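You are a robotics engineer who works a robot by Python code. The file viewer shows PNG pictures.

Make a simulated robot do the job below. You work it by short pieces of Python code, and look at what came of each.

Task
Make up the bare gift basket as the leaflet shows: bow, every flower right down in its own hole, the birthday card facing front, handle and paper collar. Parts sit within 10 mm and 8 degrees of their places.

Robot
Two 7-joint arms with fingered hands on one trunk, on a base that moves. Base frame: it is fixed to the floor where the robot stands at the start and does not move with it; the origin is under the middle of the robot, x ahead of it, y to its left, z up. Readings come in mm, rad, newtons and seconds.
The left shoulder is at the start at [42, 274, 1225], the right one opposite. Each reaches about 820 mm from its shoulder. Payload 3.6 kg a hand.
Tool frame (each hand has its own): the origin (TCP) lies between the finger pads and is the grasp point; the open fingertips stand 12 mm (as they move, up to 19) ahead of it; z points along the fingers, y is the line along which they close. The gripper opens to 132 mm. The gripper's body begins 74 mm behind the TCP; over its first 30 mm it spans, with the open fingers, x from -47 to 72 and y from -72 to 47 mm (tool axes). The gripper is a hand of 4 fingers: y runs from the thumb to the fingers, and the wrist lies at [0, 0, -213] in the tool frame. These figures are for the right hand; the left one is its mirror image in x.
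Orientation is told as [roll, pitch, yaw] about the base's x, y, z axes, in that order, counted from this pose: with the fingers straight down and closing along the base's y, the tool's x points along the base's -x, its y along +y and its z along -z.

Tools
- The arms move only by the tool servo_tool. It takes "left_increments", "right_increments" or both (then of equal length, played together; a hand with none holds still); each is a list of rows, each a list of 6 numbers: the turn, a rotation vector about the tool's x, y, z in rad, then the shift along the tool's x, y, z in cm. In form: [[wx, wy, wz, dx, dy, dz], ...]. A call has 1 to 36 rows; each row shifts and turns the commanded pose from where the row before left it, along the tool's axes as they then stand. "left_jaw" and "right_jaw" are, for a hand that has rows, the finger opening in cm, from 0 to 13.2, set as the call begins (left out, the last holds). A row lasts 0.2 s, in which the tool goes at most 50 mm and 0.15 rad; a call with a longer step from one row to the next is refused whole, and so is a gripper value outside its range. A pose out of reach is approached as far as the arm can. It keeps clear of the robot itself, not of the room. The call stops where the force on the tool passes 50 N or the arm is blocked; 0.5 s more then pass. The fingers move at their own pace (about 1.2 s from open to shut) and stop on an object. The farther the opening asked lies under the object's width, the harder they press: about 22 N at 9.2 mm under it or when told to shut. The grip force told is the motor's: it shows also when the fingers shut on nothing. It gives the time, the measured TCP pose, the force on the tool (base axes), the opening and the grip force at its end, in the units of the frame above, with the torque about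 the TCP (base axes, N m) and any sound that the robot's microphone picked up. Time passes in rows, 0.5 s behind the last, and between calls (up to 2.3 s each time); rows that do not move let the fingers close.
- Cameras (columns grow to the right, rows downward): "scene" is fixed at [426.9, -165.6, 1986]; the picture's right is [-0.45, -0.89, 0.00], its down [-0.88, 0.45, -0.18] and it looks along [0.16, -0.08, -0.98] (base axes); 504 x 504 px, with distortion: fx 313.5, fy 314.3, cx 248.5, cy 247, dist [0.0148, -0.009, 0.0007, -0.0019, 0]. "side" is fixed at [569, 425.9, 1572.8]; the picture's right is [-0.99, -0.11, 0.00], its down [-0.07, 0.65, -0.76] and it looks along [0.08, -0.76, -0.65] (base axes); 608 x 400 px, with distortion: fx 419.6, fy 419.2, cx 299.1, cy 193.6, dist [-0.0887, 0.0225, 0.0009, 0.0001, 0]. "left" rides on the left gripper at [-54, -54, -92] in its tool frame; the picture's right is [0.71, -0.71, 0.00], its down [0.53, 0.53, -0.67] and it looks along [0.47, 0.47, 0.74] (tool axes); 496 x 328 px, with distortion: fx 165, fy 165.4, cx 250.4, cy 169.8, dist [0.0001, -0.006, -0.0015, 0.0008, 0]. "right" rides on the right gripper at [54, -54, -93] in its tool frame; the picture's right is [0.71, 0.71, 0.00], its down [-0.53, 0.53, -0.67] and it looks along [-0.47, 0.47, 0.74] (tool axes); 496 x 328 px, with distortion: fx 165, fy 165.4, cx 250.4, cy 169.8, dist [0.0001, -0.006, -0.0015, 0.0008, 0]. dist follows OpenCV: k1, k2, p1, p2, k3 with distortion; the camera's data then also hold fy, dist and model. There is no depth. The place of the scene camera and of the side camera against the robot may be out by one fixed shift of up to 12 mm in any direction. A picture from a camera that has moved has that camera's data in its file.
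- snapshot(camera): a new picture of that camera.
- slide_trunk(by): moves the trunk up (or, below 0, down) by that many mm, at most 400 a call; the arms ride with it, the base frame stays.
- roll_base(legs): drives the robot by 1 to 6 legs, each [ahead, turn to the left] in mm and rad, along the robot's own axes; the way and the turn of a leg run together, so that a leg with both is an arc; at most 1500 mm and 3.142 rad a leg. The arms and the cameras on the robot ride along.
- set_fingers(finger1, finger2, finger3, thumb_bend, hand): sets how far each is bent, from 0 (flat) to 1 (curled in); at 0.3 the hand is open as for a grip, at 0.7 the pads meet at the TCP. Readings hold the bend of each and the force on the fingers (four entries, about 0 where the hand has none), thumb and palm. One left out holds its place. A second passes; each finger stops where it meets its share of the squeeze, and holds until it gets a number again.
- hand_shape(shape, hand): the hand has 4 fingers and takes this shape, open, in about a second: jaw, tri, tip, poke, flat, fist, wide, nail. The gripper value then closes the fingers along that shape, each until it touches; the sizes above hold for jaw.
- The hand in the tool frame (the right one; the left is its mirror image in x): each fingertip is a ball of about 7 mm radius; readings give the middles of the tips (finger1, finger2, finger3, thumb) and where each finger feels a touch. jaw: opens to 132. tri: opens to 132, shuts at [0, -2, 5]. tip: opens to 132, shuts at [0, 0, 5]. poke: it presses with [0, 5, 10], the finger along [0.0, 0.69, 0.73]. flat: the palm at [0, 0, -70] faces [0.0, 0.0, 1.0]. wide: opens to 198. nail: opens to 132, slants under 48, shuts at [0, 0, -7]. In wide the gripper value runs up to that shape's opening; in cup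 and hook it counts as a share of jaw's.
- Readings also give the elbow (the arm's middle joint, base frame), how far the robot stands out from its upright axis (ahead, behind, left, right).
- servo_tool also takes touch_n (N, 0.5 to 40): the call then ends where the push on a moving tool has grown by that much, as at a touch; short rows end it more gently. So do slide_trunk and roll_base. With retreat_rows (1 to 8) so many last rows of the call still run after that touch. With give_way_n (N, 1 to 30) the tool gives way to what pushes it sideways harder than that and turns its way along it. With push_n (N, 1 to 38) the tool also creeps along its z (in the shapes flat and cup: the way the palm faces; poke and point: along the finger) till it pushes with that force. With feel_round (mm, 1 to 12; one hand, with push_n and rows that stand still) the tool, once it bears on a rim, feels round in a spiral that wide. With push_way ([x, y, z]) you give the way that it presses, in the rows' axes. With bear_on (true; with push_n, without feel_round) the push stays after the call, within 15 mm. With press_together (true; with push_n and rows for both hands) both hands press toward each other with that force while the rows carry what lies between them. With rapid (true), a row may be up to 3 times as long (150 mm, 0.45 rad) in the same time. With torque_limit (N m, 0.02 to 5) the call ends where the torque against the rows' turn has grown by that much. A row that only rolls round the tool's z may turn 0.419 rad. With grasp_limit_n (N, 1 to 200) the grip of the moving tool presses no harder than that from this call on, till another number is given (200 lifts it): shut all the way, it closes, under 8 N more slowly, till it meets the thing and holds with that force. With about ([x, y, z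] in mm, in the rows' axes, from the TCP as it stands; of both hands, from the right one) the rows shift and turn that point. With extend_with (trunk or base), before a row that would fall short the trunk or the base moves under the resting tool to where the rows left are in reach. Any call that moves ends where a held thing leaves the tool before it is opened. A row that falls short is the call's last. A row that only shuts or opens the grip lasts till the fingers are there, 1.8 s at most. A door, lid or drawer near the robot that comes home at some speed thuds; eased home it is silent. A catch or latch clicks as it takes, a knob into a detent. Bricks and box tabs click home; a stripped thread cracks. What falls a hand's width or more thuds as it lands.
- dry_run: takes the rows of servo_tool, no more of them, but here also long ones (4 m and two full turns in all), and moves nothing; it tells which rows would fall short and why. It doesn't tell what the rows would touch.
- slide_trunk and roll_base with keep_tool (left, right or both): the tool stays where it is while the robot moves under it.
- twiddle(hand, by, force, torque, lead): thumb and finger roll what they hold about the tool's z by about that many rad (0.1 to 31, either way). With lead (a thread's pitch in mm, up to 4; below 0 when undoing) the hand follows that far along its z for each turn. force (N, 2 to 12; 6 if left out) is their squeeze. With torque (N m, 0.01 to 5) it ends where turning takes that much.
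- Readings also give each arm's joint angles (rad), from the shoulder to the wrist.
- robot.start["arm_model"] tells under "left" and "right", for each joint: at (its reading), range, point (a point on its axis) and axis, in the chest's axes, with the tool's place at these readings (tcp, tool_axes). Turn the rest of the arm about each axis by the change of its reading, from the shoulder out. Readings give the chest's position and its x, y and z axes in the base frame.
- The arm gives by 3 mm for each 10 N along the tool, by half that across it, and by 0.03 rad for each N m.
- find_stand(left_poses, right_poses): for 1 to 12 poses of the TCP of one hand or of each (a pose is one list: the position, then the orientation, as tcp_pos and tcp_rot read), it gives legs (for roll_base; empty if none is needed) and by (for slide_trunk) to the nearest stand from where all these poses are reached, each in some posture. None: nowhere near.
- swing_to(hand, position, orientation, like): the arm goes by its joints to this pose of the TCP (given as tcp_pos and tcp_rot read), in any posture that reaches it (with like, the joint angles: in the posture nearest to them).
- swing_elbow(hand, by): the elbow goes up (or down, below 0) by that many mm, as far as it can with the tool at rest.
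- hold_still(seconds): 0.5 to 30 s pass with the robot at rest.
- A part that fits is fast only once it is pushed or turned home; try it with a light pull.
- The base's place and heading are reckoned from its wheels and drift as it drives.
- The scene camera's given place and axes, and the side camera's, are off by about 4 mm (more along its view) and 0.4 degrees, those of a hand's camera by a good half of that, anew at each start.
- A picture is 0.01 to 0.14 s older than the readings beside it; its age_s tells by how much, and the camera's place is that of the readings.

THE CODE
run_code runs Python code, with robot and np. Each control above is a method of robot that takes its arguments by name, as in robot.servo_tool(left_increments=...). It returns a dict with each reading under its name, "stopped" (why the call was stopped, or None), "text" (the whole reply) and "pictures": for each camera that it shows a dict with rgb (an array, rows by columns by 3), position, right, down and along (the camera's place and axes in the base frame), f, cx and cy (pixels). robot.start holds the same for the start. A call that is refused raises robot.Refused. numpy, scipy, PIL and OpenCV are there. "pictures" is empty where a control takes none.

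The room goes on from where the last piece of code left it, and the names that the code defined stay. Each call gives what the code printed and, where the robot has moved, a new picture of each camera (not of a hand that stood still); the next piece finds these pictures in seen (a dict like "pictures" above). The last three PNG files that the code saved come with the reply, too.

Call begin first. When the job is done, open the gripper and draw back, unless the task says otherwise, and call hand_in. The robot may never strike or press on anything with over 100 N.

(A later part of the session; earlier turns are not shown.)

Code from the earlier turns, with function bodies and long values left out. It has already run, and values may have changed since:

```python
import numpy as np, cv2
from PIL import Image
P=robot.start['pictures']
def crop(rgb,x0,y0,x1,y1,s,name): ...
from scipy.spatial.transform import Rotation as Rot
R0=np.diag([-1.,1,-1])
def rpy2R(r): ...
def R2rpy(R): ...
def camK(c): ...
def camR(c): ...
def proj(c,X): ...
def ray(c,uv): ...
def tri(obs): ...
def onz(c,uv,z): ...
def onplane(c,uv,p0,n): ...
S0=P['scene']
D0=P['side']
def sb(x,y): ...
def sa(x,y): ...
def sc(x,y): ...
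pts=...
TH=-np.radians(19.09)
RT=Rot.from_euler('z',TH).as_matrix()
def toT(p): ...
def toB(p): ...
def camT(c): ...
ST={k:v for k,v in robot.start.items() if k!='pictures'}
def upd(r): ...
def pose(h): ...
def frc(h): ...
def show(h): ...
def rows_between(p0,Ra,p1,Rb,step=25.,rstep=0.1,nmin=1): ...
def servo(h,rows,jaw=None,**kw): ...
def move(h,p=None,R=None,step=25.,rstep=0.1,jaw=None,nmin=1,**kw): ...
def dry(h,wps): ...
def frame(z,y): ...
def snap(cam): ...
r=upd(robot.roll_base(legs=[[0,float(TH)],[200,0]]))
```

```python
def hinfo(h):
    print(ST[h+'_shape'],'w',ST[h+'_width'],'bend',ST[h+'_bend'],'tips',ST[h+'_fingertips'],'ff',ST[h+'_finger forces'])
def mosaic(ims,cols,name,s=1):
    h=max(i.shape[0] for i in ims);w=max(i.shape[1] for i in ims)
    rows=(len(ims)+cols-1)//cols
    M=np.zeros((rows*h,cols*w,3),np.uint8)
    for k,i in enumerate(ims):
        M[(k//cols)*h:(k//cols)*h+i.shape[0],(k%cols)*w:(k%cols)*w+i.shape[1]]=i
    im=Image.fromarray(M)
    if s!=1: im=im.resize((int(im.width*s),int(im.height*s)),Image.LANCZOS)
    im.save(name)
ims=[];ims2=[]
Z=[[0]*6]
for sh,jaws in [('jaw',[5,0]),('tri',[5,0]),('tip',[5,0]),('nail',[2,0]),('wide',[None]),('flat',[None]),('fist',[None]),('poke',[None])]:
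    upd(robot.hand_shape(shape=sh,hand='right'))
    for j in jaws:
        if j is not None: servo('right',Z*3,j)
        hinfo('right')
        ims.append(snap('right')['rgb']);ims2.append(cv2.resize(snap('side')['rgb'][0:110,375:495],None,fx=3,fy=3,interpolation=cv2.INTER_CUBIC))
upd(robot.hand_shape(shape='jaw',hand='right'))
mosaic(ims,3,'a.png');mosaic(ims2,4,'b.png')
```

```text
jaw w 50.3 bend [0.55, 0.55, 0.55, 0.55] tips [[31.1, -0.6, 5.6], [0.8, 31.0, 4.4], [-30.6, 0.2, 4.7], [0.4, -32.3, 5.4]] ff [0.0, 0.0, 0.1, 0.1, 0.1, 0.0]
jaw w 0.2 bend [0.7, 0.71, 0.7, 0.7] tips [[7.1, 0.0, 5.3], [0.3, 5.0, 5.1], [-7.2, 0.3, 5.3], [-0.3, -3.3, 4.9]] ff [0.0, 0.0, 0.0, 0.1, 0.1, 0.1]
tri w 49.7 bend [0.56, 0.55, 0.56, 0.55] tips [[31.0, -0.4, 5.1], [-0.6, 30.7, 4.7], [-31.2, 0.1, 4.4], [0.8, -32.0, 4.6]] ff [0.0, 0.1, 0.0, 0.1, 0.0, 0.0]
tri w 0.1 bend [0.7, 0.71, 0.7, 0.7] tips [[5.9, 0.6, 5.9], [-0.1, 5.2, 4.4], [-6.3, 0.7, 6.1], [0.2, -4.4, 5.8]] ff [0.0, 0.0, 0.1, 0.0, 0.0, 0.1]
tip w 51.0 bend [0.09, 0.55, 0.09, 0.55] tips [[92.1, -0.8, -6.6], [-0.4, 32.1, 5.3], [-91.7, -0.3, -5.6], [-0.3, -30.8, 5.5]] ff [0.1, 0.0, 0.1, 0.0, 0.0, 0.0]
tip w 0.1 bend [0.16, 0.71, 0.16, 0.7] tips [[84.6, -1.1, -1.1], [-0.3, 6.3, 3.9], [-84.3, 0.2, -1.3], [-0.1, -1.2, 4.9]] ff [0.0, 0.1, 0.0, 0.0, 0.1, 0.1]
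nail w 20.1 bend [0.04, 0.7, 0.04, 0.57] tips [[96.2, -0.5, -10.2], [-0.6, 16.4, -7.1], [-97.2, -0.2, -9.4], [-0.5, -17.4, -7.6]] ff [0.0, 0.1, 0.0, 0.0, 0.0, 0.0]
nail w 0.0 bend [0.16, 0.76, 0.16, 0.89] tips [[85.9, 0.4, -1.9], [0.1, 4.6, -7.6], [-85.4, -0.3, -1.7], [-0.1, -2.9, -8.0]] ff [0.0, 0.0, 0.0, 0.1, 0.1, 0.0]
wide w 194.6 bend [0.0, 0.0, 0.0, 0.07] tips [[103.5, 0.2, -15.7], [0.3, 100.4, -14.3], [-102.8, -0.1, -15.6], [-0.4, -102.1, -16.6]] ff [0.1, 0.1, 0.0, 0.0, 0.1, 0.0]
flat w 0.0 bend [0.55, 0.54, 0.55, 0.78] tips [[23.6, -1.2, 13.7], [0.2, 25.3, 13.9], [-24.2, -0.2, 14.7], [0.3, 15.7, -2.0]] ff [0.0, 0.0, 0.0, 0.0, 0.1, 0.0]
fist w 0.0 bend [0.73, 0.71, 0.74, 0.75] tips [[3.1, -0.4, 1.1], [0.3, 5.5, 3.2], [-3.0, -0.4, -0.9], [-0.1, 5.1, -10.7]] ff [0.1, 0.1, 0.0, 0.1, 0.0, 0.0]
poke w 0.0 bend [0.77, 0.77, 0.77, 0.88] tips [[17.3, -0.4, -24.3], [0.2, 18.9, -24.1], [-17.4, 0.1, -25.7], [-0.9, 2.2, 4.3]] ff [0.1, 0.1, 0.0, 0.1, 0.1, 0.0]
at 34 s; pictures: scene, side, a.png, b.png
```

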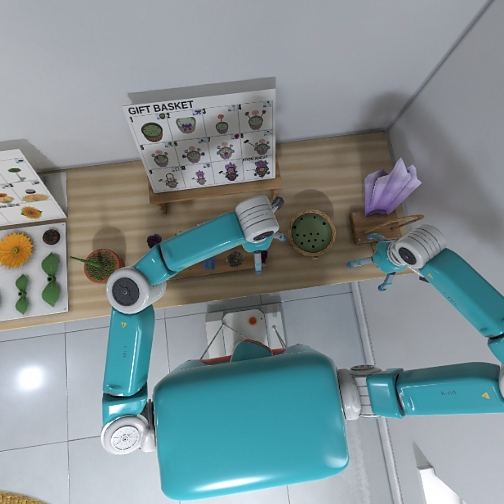

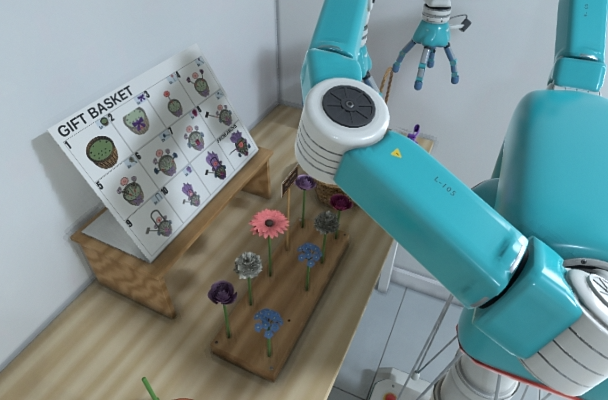

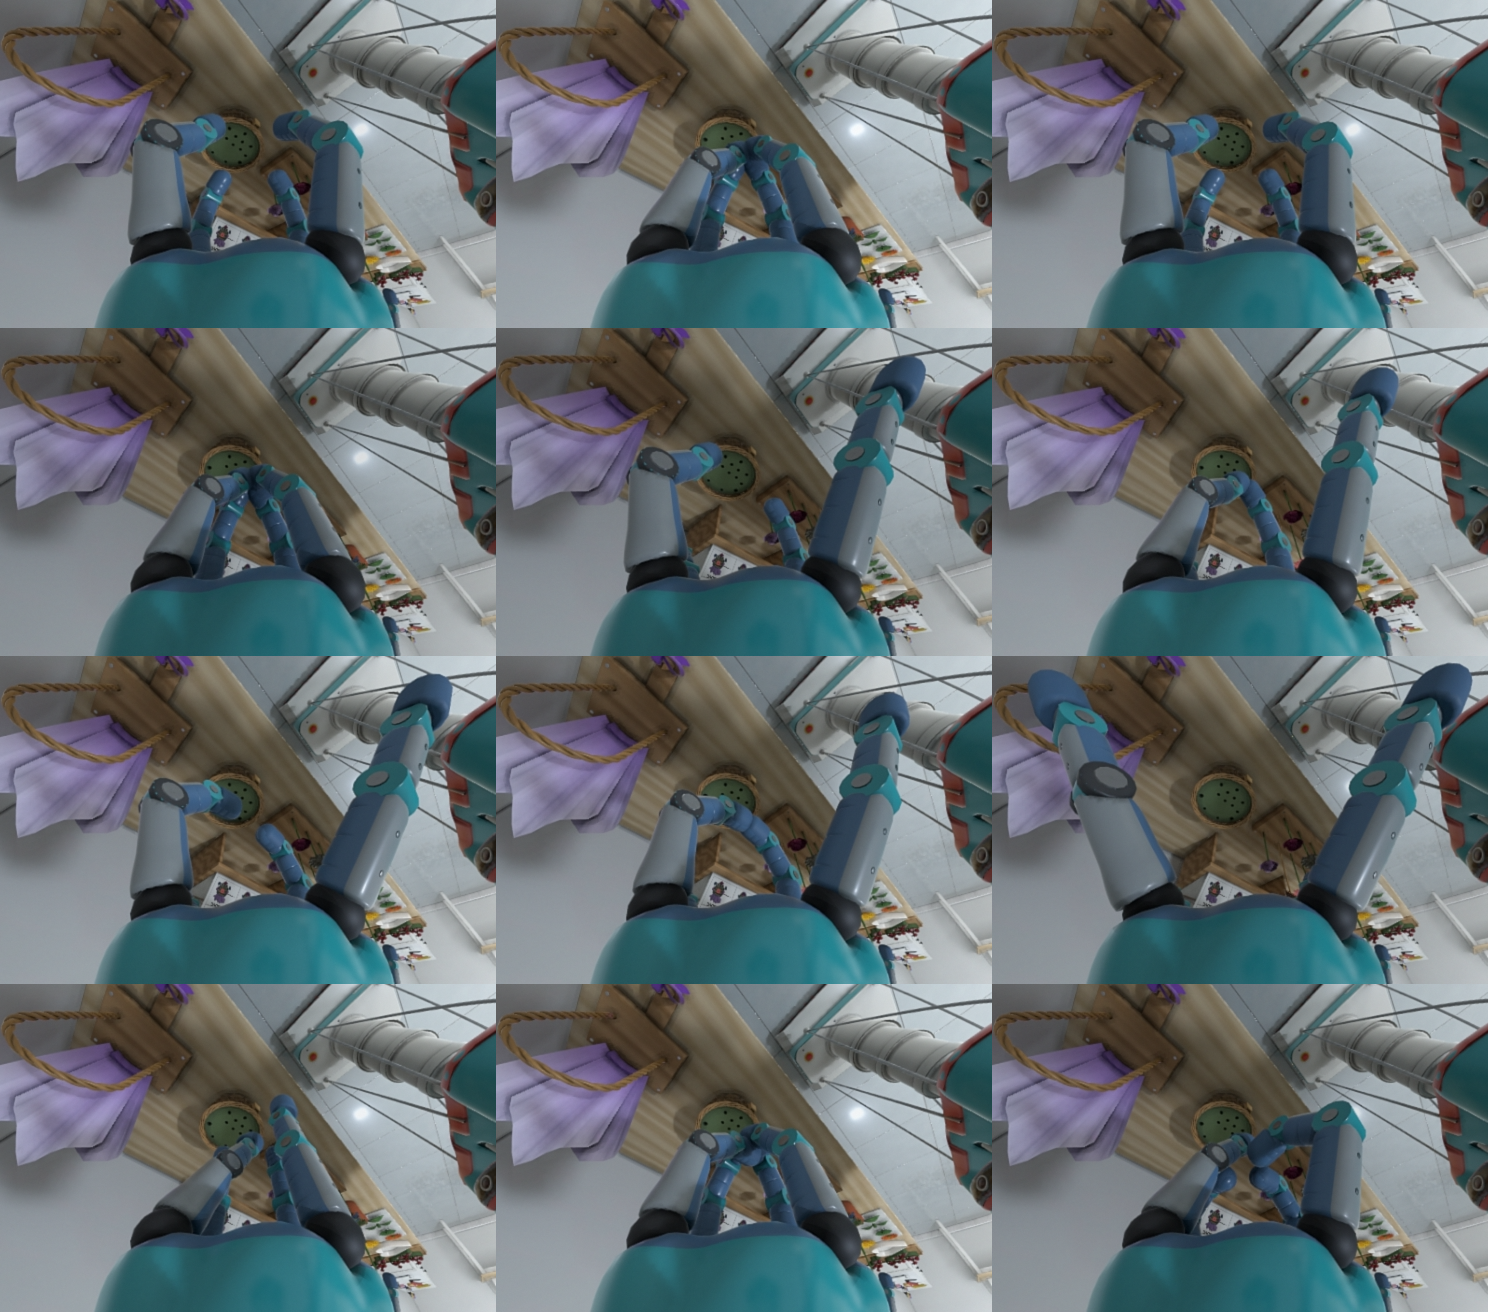

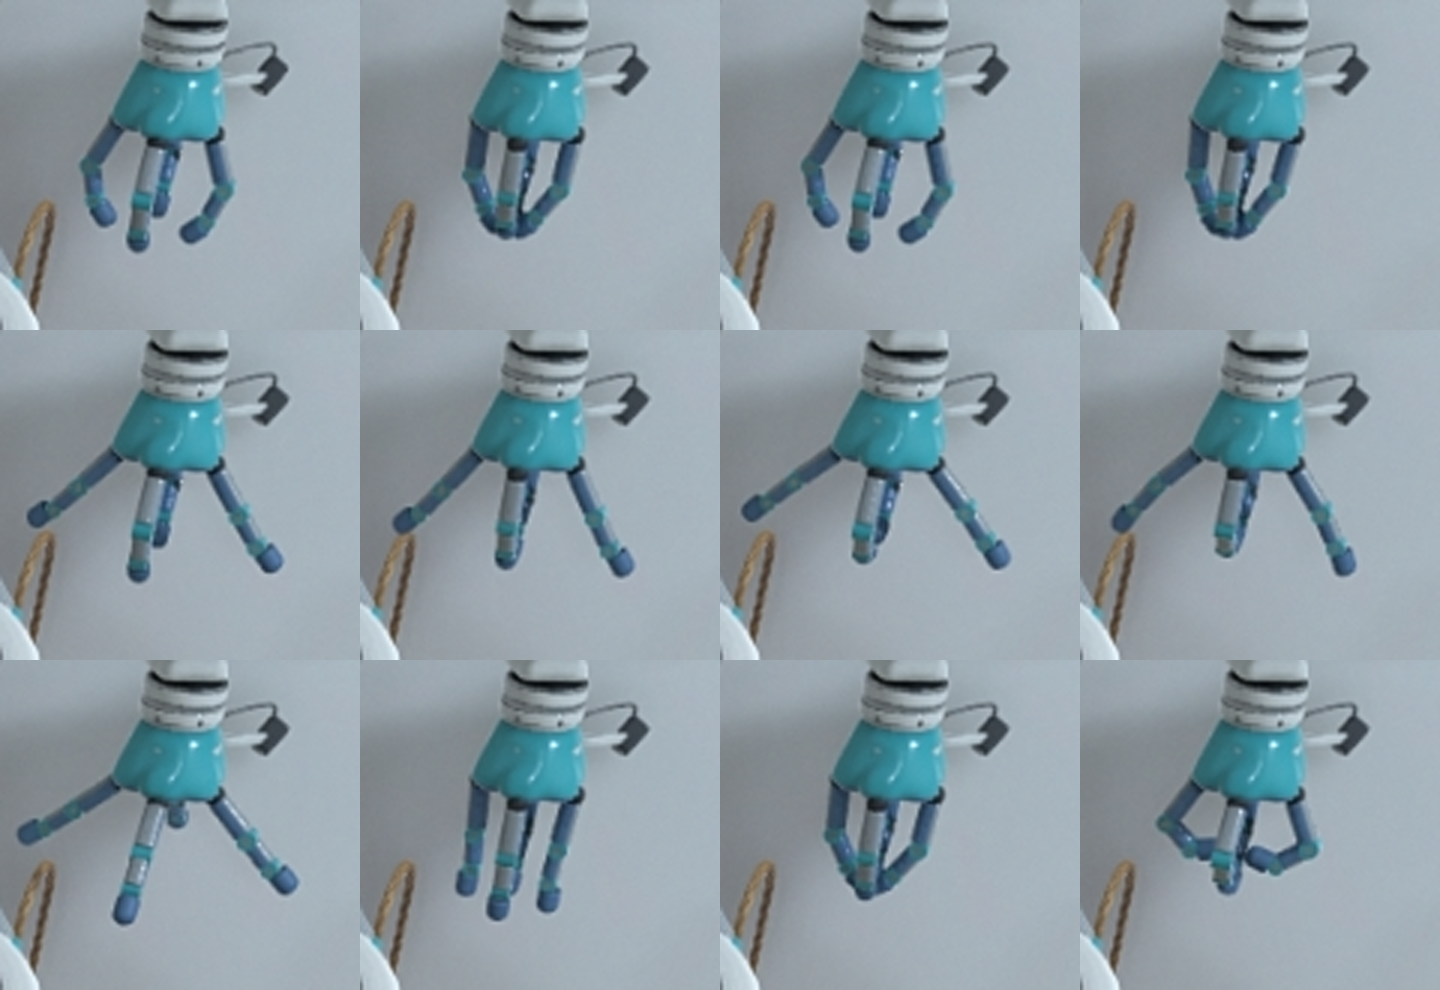

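```python
LC={k:toT(tri([(S0,pts[k][0]),(D0,pts[k][1])])[0]) for k in ('leafTL','leafTR','leafBL','leafBR')}
print(LC)
Lo=LC['leafBL'];Lx=(LC['leafBR']-LC['leafBL']+LC['leafTR']-LC['leafTL'])/2;Ly=(LC['leafTL']-LC['leafBL']+LC['leafTR']-LC['leafBR'])/2
LW,LH=np.linalg.norm(Lx),np.linalg.norm(Ly);Lx/=LW;Ly-=Lx*(Ly@Lx);Ly/=np.linalg.norm(Ly);Ln=np.cross(Ly,Lx)
print(LW,LH,Lx,Ly,Ln)
def camframe(h,z,camdir):
    # tool frame with given z whose camera lies toward camdir
    z=np.array(z,float);z/=np.linalg.norm(z);c=np.array(camdir,float);c-=z*(c@z);c/=np.linalg.norm(c)
    s=np.cross(z,c)
    y=(-c+s)/2**.5 if h=='left' else (-c-s)/2**.5
    R=frame(z,y); 
    chk=R@np.array([-1 if h=='left' else 1,-1,0])/2**.5
    assert chk@c>0.99,chk
    return R
RL=camframe('left',Ln,-Ly)
pm=np.array([640,60,1230.]);Rm=camframe('left',[0.3,0,-1],[-0.3,-1,0])
p1=Lo+Lx*130+Ly*170-Ln*110
print(p1)
r=dry('left',[(pm,Rm),(p1,RL)]);print(r['text'])
```

```text
{'leafTL': array([1023.21 ,  246.126, 1221.198]), 'leafTR': array([1022.59 , -169.796, 1218.001]), 'leafBL': array([870.116, 248.949, 970.392]), 'leafBR': array([ 871.152, -165.892,  968.807])}
415.3887456479807 292.73878314563746 [ 0.001 -1.    -0.006] [ 0.52  -0.005  0.854] [ 0.854  0.003 -0.52 ]
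Traceback (most recent call last):
  File "code6", line 16, in <module>
    RL=camframe('left',Ln,-Ly)
  File "code6", line 14, in camframe
    assert chk@c>0.99,chk
           ^^^^^^^^^^
AssertionError: [ 0.001 -1.    -0.006]
at 34 s; pictures: none, as the robot has not moved
```

```python
def camframe(h,z,camdir):
    z=np.array(z,float);z/=np.linalg.norm(z);c=np.array(camdir,float);c-=z*(c@z);c/=np.linalg.norm(c)
    s=np.cross(z,c)
    y=(-c-s)/2**.5 if h=='left' else (-c+s)/2**.5
    R=frame(z,y); 
    chk=R@np.array([-1 if h=='left' else 1,-1,0])/2**.5
    assert chk@c>0.99,chk
    return R
RL=camframe('left',Ln,-Ly)
pm=np.array([660,40,1230.]);Rm=camframe('left',[0.4,0,-1],[-0.3,-1,0])
p1=Lo+Lx*130+Ly*170-Ln*110
print(p1)
r=dry('left',[(pm,Rm),(p1,RL)]);print(r)
```

```text
[ 864.659  117.783 1172.05 ]
{'stopped': None, 'text': 'every row is in reach\nleft fingertips at the last pose, as now bent (base frame): [[818.0, -212.0, 1127.0], [868.0, -230.0, 1216.0], [902.0, -132.0, 1216.0], [852.0, -114.0, 1128.0]]', 'every row is in reach': '', 'left fingertips at the last pose, as now bent (base frame)': [[818.0, -212.0, 1127.0], [868.0, -230.0, 1216.0], [902.0, -132.0, 1216.0], [852.0, -114.0, 1128.0]], 'pictures': {}}
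at 34 s; pictures: scene, side
```

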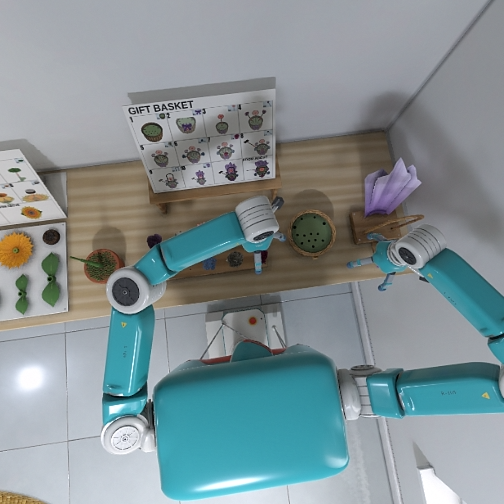

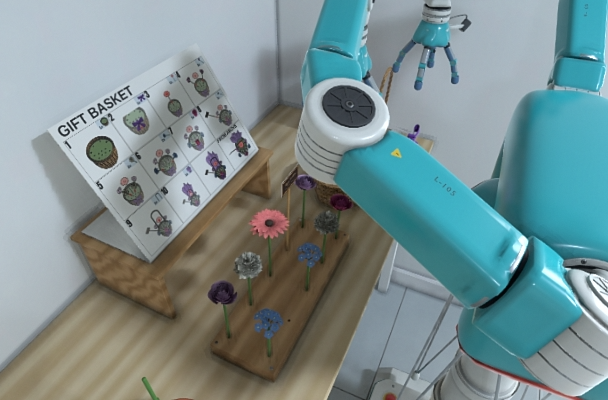

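```python
r=move('left',pm,Rm,step=30,rstep=0.12);show('left');print(pm,Rm[:,2],Rm[:,1])
r=move('left',p1,RL,step=30,rstep=0.12);show('left');print(p1,RL[:,2],RL[:,1])
upd(robot.hand_shape(shape='wide',hand='left'))
c=snap('left')
def rectify(c,o,ex,ey,x0,x1,y0,y1,res,interp=cv2.INTER_CUBIC):
    xs=np.arange(x0,x1,res);ys=np.arange(y1,y0,-res)
    XX,YY=np.meshgrid(xs,ys)
    Pw=np.array(o)+XX[...,None]*np.array(ex)+YY[...,None]*np.array(ey)
    uv=fproj(c,Pw.reshape(-1,3)).reshape(*XX.shape,2).astype(np.float32)
    return cv2.remap(np.ascontiguousarray(c['rgb']),uv[...,0],uv[...,1],interp)
def fproj(c,X):
    Y=(np.atleast_2d(X)-c['position'])@camR(c).T
    zz=np.where(Y[:,2]>1e-3,Y[:,2],1e-3)
    x=Y[:,0]/zz;y=Y[:,1]/zz;r2=x*x+y*y;k1,k2,p1_,p2_,k3=c['dist']
    r2c=np.minimum(r2,5.0)
    f=1+k1*r2c+k2*r2c**2+k3*r2c**3
    xd=x*f+2*p1_*x*y+p2_*(r2+2*x*x);yd=y*f+p1_*(r2+2*y*y)+2*p2_*x*y
    return np.c_[xd*c['f']+c['cx'],yd*c['fy']+c['cy']]
Image.fromarray(rectify(c,Lo,Lx,Ly,-20,330,-10,300,0.3)).save('a.png')
```

```text
left p [ 660.8   41.1 1230.7] z [ 0.367  0.001 -0.93 ] y [0.808 0.495 0.32 ] F [0.2 0.7 0.3] w 132.1 g 0.0 elb [ 522.  316. 1368.] q [ 1.97  0.66 -1.2   1.6  -1.48  1.68 -1.23] stop None
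[ 660.   40. 1230.] [ 0.371  0.    -0.928] [0.809 0.491 0.323]
left p [ 863.9  116.9 1173.7] z [ 0.855  0.002 -0.518] y [ 0.364 -0.715  0.597] F [ 0.3 -0.4 -0.1] w 132.1 g 0.0 elb [ 532.  360. 1326.] q [ 1.83  0.76 -1.59  1.56 -2.26  1.09 -2.46] stop None
[ 864.659  117.783 1172.05 ] [ 0.854  0.003 -0.52 ] [ 0.368 -0.71   0.6  ]
at 41 s; pictures: scene, left, side, a.png
```

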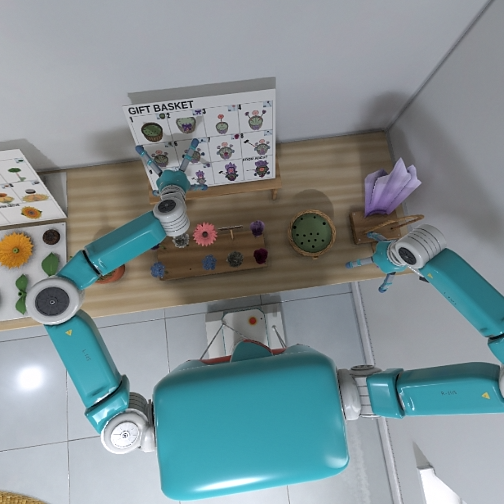

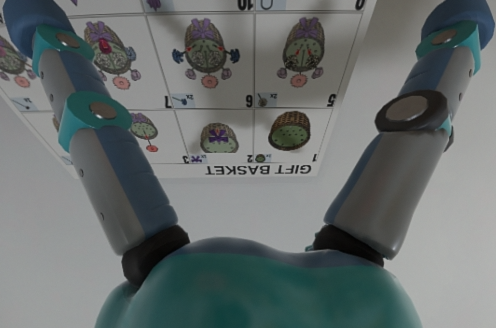

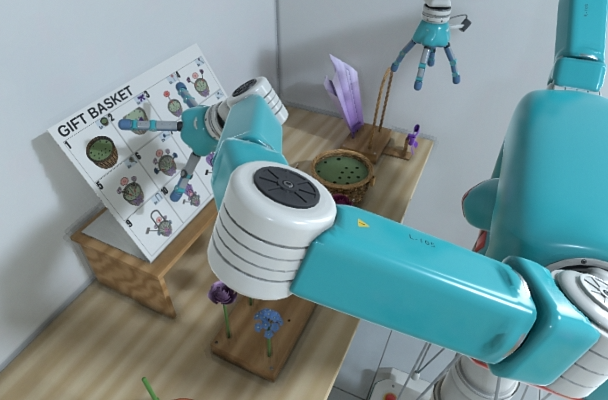

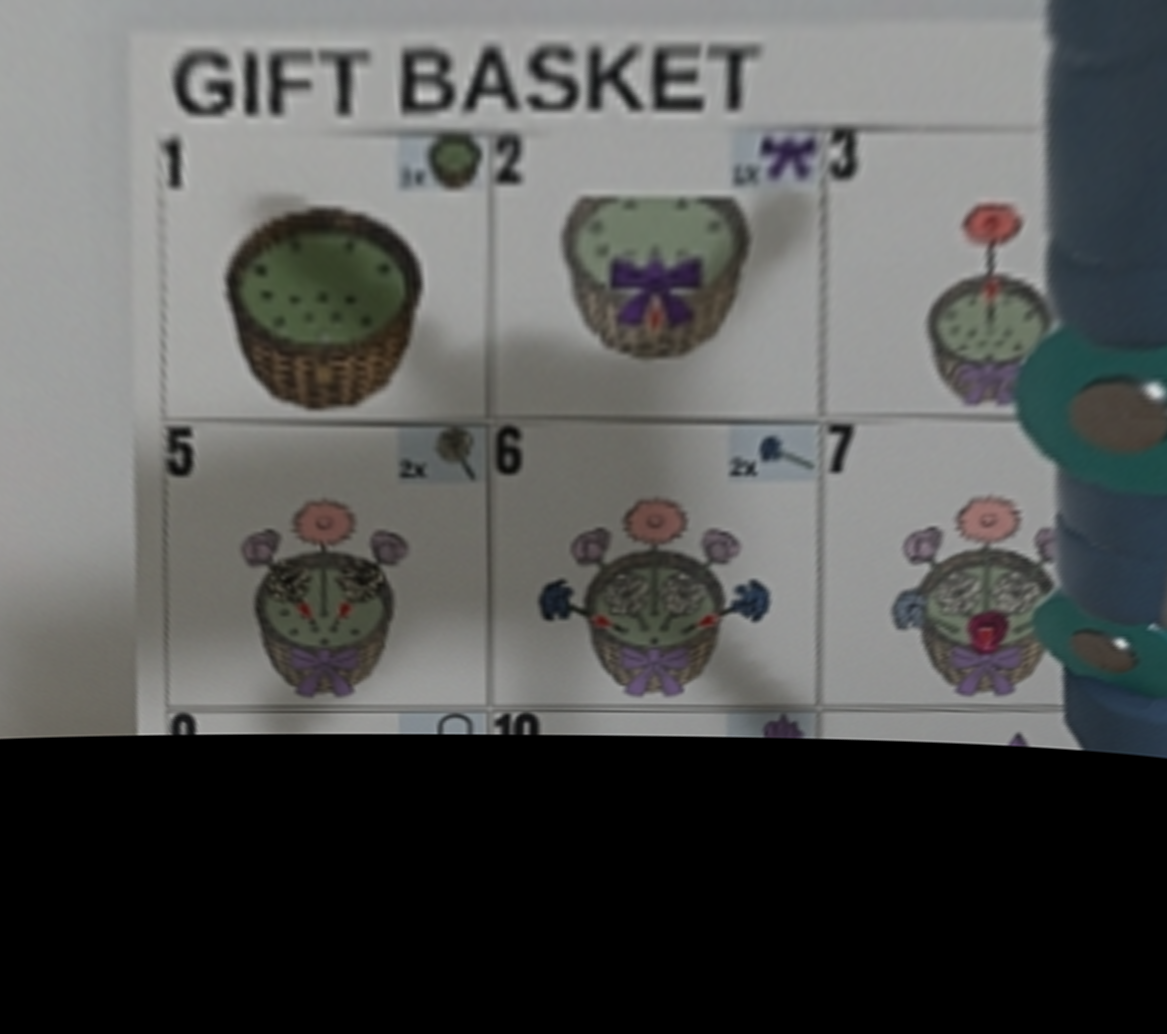

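```python
PX=[77,176,274,373];PY=[218,131,45]
def panelpose(i,j,off=20): return Lo+Lx*PX[j]+Ly*(PY[i]+33)-Ln*off
for i in range(3):
    for j in range(4):
        r=dry('left',[(panelpose(i,j),RL)]);print(i,j,panelpose(i,j).round(0),r['text'].split('\n')[0][:200])
```

```text
0 0 [ 984.  171. 1195.] every row is in reach
0 1 [ 984.   72. 1194.] left hand would fall short: row 2 (row 2: joint 7 at its end (1 is at the shoulder); short by 6.0 mm and 0.0 rad; another posture of the arm reaches the last pose; with extend_with the robot looks for
0 2 [ 984.  -26. 1194.] left hand would fall short: row 3 (row 3: joint 7 at its end (1 is at the shoulder); short by 42.0 mm and 0.0 rad; no clear posture reaches the last pose from here; it does with the base 100.0 mm ahea
0 3 [ 984. -125. 1193.] left hand would fall short: row 3, 4 (row 3: the arm would meet the robot's body; short by 43.0 mm and 0.0 rad; no clear posture reaches the last pose from here; it does with the base 200.0 mm ahead a
1 0 [ 938.  171. 1120.] every row is in reach
1 1 [ 938.   72. 1120.] every row is in reach
1 2 [ 938.  -26. 1119.] every row is in reach
1 3 [ 939. -125. 1119.] left hand would fall short: row 3, 4 (row 3: the arm would meet the robot's body; short by 11.0 mm and 0.0 rad; no clear posture reaches the last pose from here; it does with the base 200.0 mm ahead a
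2 0 [ 894.  172. 1047.] every row is in reach
2 1 [ 894.   73. 1046.] every row is in reach
2 2 [ 894.  -25. 1046.] every row is in reach
2 3 [ 894. -124. 1045.] left hand would fall short: row 4 (row 4: the arm would meet the robot's body; short by 53.0 mm and 0.0 rad; no clear posture reaches the last pose from here; it does with the base 200.0 mm ahead and
at 41 s; pictures: scene, left, side
```

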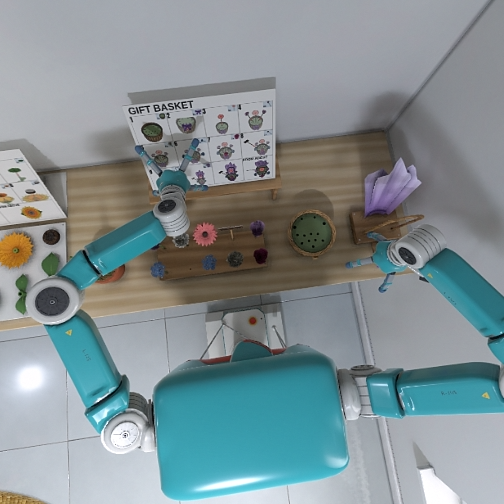

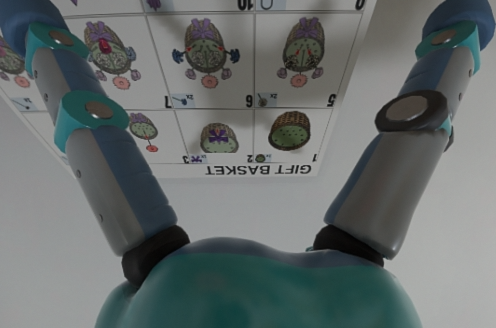

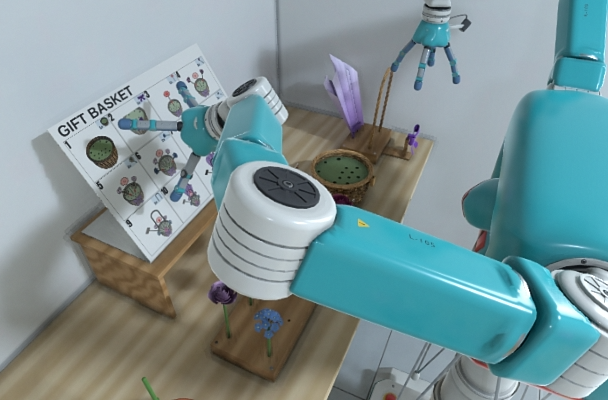

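```python
PAN={}
def scanpanel(h,i,j,ang,off=20,jit=True):
    cd=-Ly*np.cos(ang)+Lx*np.sin(ang)
    R=camframe(h,Ln,cd)
    p=Lo+Lx*PX[j]+Ly*PY[i]-cd*33-Ln*off
    t=dry(h,[(p,R)])['text']
    if not t.startswith('every'): print(i,j,t[:200]);return False
    r=move(h,p,R,step=25,rstep=0.1)
    L=PAN.setdefault((i,j),[])
    for d in ([(0,0),(3.3,1.2),(-2.2,3.6),(-3.1,-2.9),(1.4,-4.2)] if jit else [(0,0)]):
        r=move(h,p+Lx*d[0]+Ly*d[1],R,nmin=2)
        L.append(camT(r['pictures'][h]))
    show(h);return True
move('left',Lo+Lx*100+Ly*220-Ln*60,RL)
scanpanel('left',0,0,0.0,off=25)
def fuse(key,res=0.15,cs=None):
    i,j=key;cs=PAN[key] if cs is None else cs
    ims=[rectify(c,Lo,Lx,Ly,PX[j]-56,PX[j]+56,PY[i]-48,PY[i]+50,res).astype(np.float32) for c in cs]
    ref=cv2.cvtColor(ims[0],cv2.COLOR_RGB2GRAY);acc=ims[0].copy();n=1
    H,W=ref.shape;mask=np.zeros((H,W),np.uint8);mask[H//8:-H//8,W//6:-W//6]=255
    for im in ims[1:]:
        g=cv2.cvtColor(im,cv2.COLOR_RGB2GRAY);Wm=np.eye(2,3,dtype=np.float32)
        try:
            _,Wm=cv2.findTransformECC(ref,g,Wm,cv2.MOTION_AFFINE,(3,60,1e-6),mask,5)
            acc+=cv2.warpAffine(im,Wm,(W,H),flags=cv2.INTER_CUBIC+cv2.WARP_INVERSE_MAP,borderMode=cv2.BORDER_REPLICATE);n+=1
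        except Exception as e: print('ecc fail')
    a=acc/n
    a=a+1.2*(a-cv2.GaussianBlur(a,(0,0),0.6/res))
    a=a*(235/np.percentile(a[H//8:-H//8,W//6:-W//6],90))
    return np.clip(a,0,255).astype(np.uint8)
Image.fromarray(fuse((0,0),0.1)).save('a.png')
```

```text
Traceback (most recent call last):
  File "code10", line 16, in <module>
    scanpanel('left',0,0,0.0,off=25)
    ~~~~~~~~~^^^^^^^^^^^^^^^^^^^^^^^
  File "code10", line 13, in scanpanel
    L.append(camT(r['pictures'][h]))
                  ~~~~~~~~~~~~~^^^
KeyError: 'left'
at 44 s; pictures: scene, left, side
```

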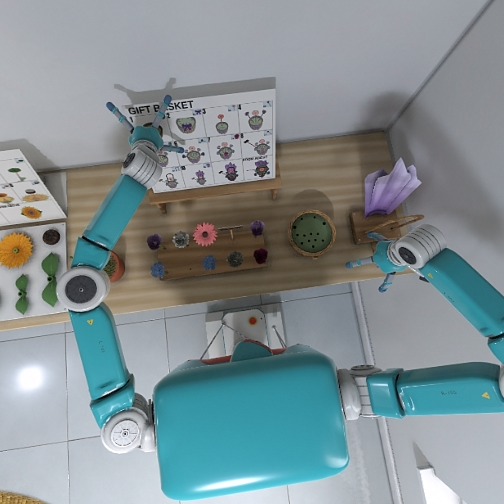

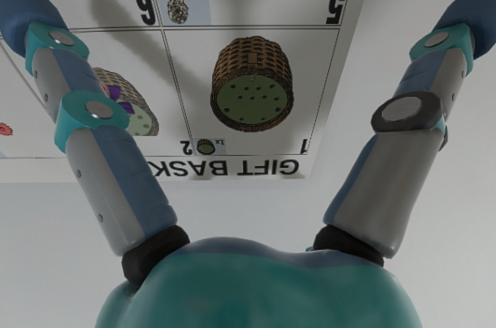

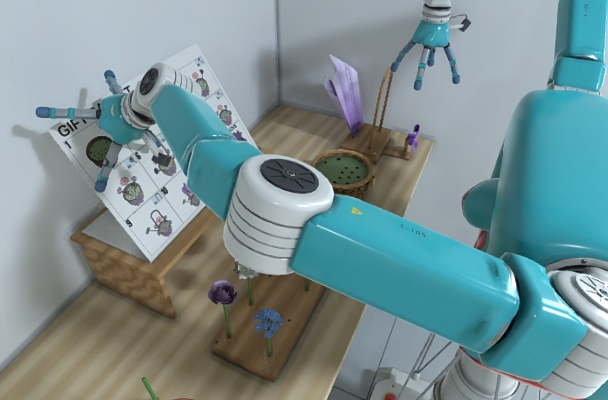

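```python
def scanpanel(h,i,j,ang,off=20,jit=True):
    cd=-Ly*np.cos(ang)+Lx*np.sin(ang)
    R=camframe(h,Ln,cd)
    p=Lo+Lx*PX[j]+Ly*PY[i]-cd*42-Ln*off
    t=dry(h,[(p,R)])['text']
    if not t.startswith('every'): print(i,j,t[:200]);return False
    r=move(h,p,R,step=25,rstep=0.1)
    L=PAN.setdefault((i,j),[])
    for d in ([(0,0),(3.3,1.2),(-2.2,3.6),(-3.1,-2.9),(1.4,-4.2)] if jit else [(0,0)]):
        r=move(h,p+Lx*d[0]+Ly*d[1],R,nmin=2)
        L.append(snap(h))
    show(h);return True
def fuse(key,res=0.15,cs=None):
    i,j=key;cs=PAN[key] if cs is None else cs
    ims=[rectify(c,Lo,Lx,Ly,PX[j]-56,PX[j]+56,PY[i]-48,PY[i]+50,res).astype(np.float32) for c in cs]
    ref=cv2.cvtColor(ims[0],cv2.COLOR_RGB2GRAY);acc=ims[0].copy();n=1
    H,W=ref.shape;mask=np.zeros((H,W),np.uint8);mask[H//8:-H//8,W//6:-W//6]=255
    for im in ims[1:]:
        g=cv2.cvtColor(im,cv2.COLOR_RGB2GRAY);Wm=np.eye(2,3,dtype=np.float32)
        try:
            _,Wm=cv2.findTransformECC(ref,g,Wm,cv2.MOTION_AFFINE,(3,60,1e-6),mask,5)
            acc+=cv2.warpAffine(im,Wm,(W,H),flags=cv2.INTER_CUBIC+cv2.WARP_INVERSE_MAP,borderMode=cv2.BORDER_REPLICATE);n+=1
        except Exception as e: print('ecc fail')
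    a=acc/n
    a=a+1.2*(a-cv2.GaussianBlur(a,(0,0),0.6/res))
    a=a*(235/np.percentile(a[H//8:-H//8,W//6:-W//6],90))
    return np.clip(a,0,255).astype(np.uint8)
scanpanel('left',0,0,0.0,off=18)
Image.fromarray(fuse((0,0),0.1)).save('a.png')
if scanpanel('left',0,1,0.9,off=18): Image.fromarray(fuse((0,1),0.1)).save('b.png')
if scanpanel('left',0,2,1.3,off=18): Image.fromarray(fuse((0,2),0.1)).save('c.png')
```

```text
left p [ 987.9  169.2 1197.5] z [ 0.852  0.001 -0.523] y [ 0.37  -0.709  0.601] F [ 0.7 -0.5 -0.8] w 196.2 g 0.1 elb [ 544.  289. 1326.] q [ 1.92  0.53 -1.96  0.79 -1.63  0.63 -2.99] stop None
left p [ 980.6  103.3 1183.8] z [ 0.852 -0.    -0.524] y [0.521 0.105 0.847] F [-0.8 -0.3  0.1] w 196.2 g 0.0 elb [ 544.  241. 1310.] q [ 1.91  0.38 -1.92  0.7  -1.68  0.7  -2.02] stop None
0 2 left hand would fall short: row 2 (row 2: the arm is stretched; short by 20.0 mm and 0.087 rad; no clear posture reaches the last pose from here; it does with the base 100.0 mm ahead and 0.0 to the le
at 55 s; pictures: scene, left, side, a.png, b.png
```

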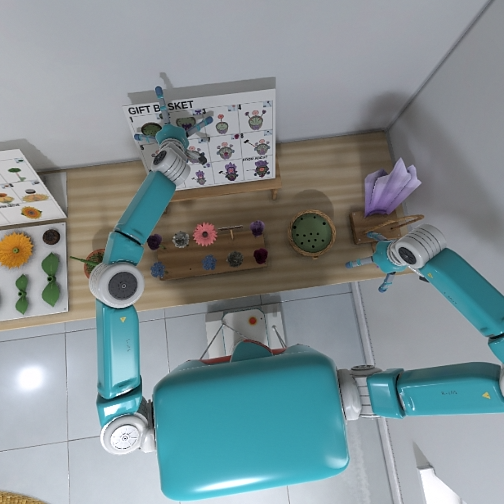

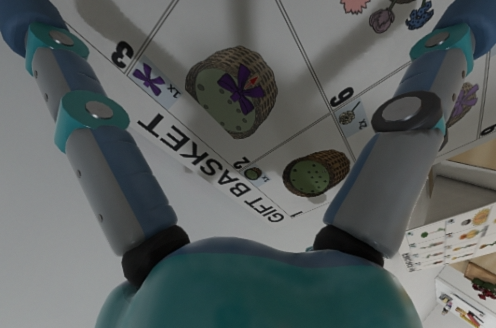

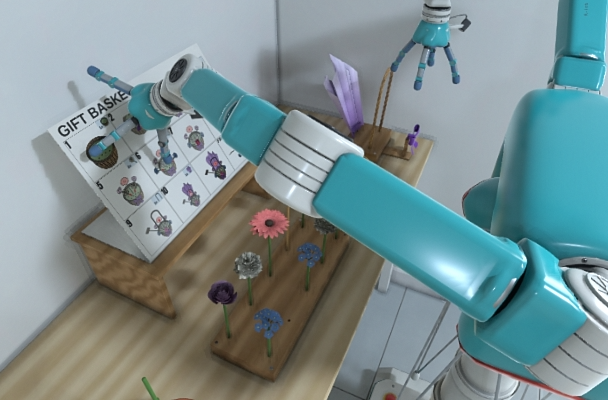

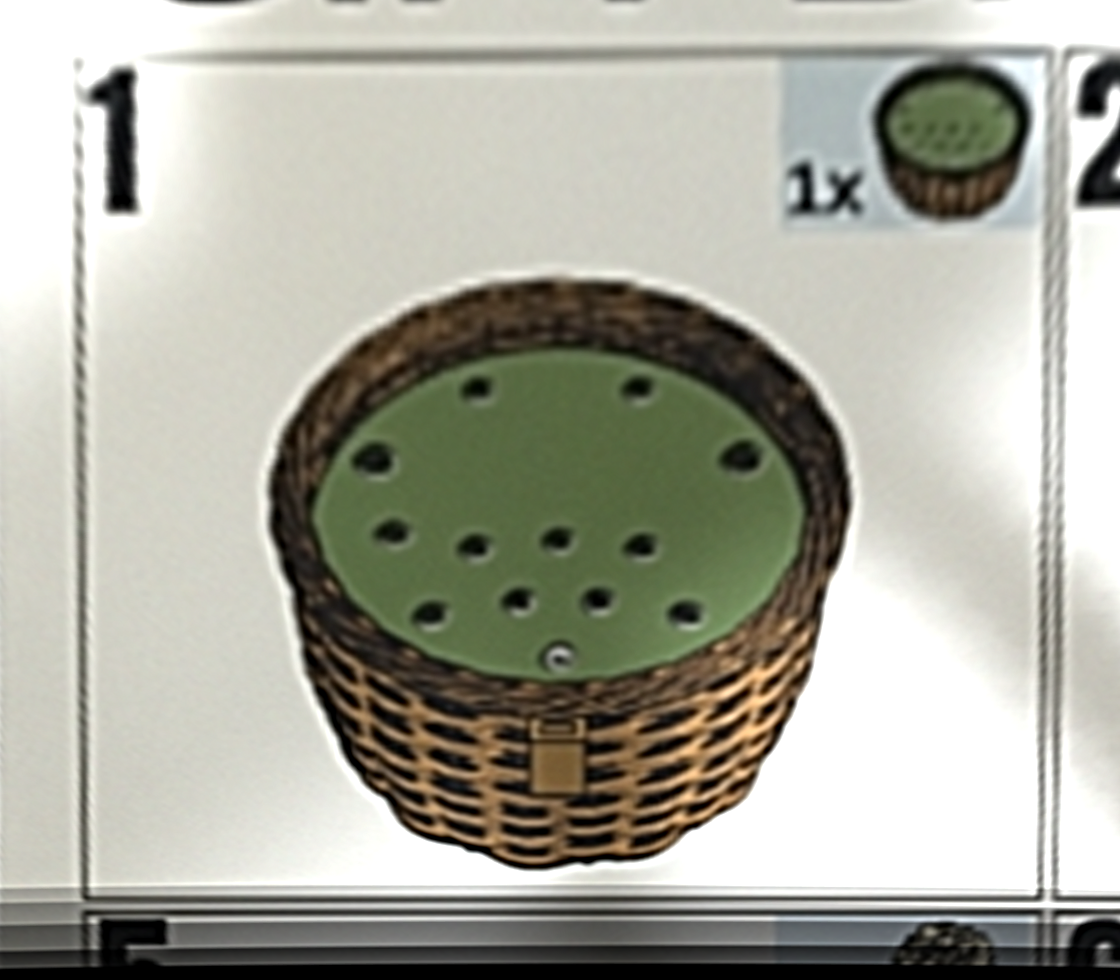

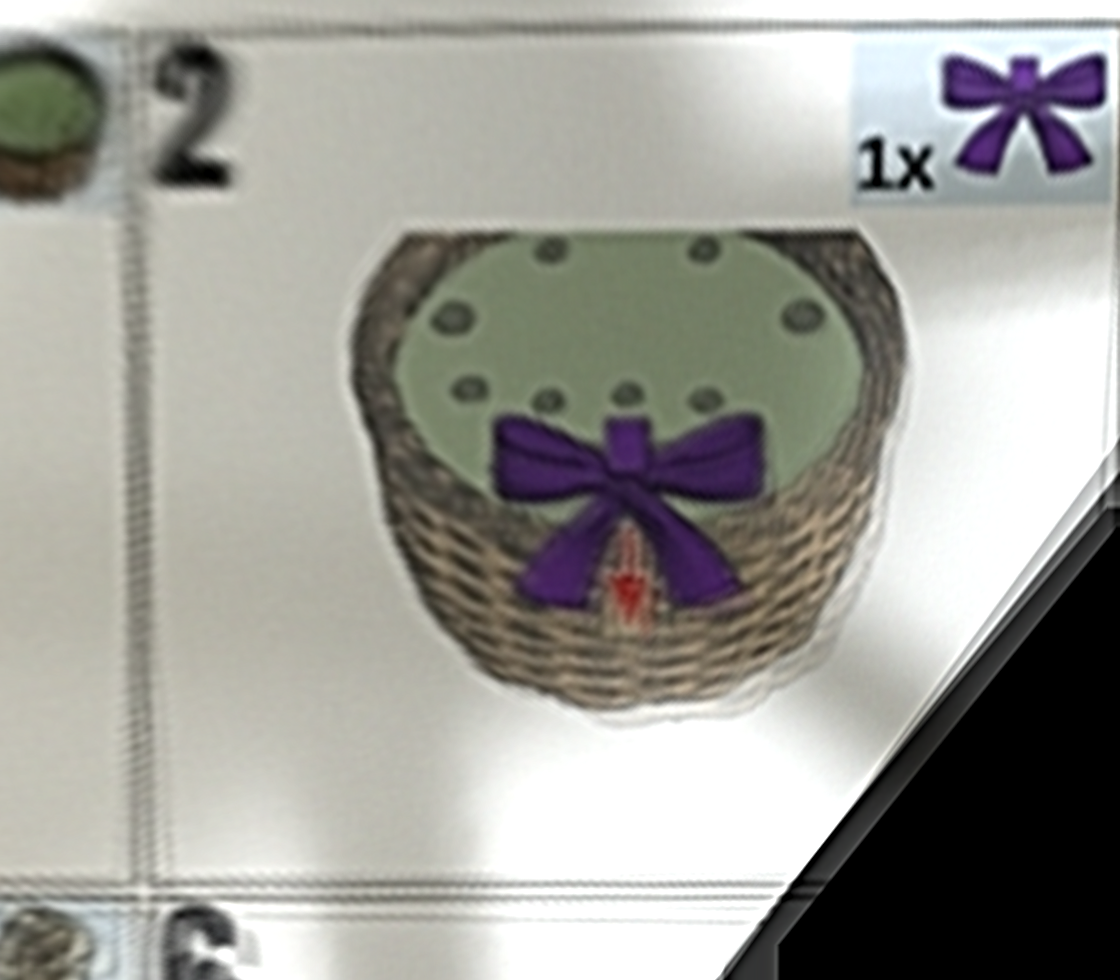

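```python
if scanpanel('left',1,0,0.2,off=18): Image.fromarray(fuse((1,0),0.1)).save('a.png')
if scanpanel('left',1,1,0.2,off=18): Image.fromarray(fuse((1,1),0.1)).save('b.png')
if scanpanel('left',1,2,0.4,off=18): Image.fromarray(fuse((1,2),0.1)).save('c.png')
```

```text
left p [ 942.5  176.5 1120.7] z [ 0.857  0.007 -0.515] y [ 0.432 -0.555  0.711] F [-0.4 -0.1  0. ] w 196.2 g 0.0 elb [ 532.  316. 1343.] q [ 1.97  0.63 -2.16  1.22 -2.07  0.57 -2.14] stop None
left p [ 943.2   81.2 1121.2] z [ 0.854  0.008 -0.52 ] y [ 0.437 -0.554  0.709] F [ 0.5 -0.3  0.5] w 196.2 g 0.0 elb [ 540.  249. 1322.] q [ 1.96  0.39 -2.09  1.03 -1.93  0.67 -2.22] stop None
left p [ 941.2  -10.6 1120.4] z [ 0.852 -0.001 -0.524] y [ 0.485 -0.378  0.789] F [-0.7  0.6 -1.1] w 196.2 g 0.0 elb [ 535.  168. 1274.] q [ 1.89  0.11 -1.98  0.63 -1.79  0.76 -2.24] stop None
at 71 s; pictures: scene, left, side, a.png, b.png, c.png
```

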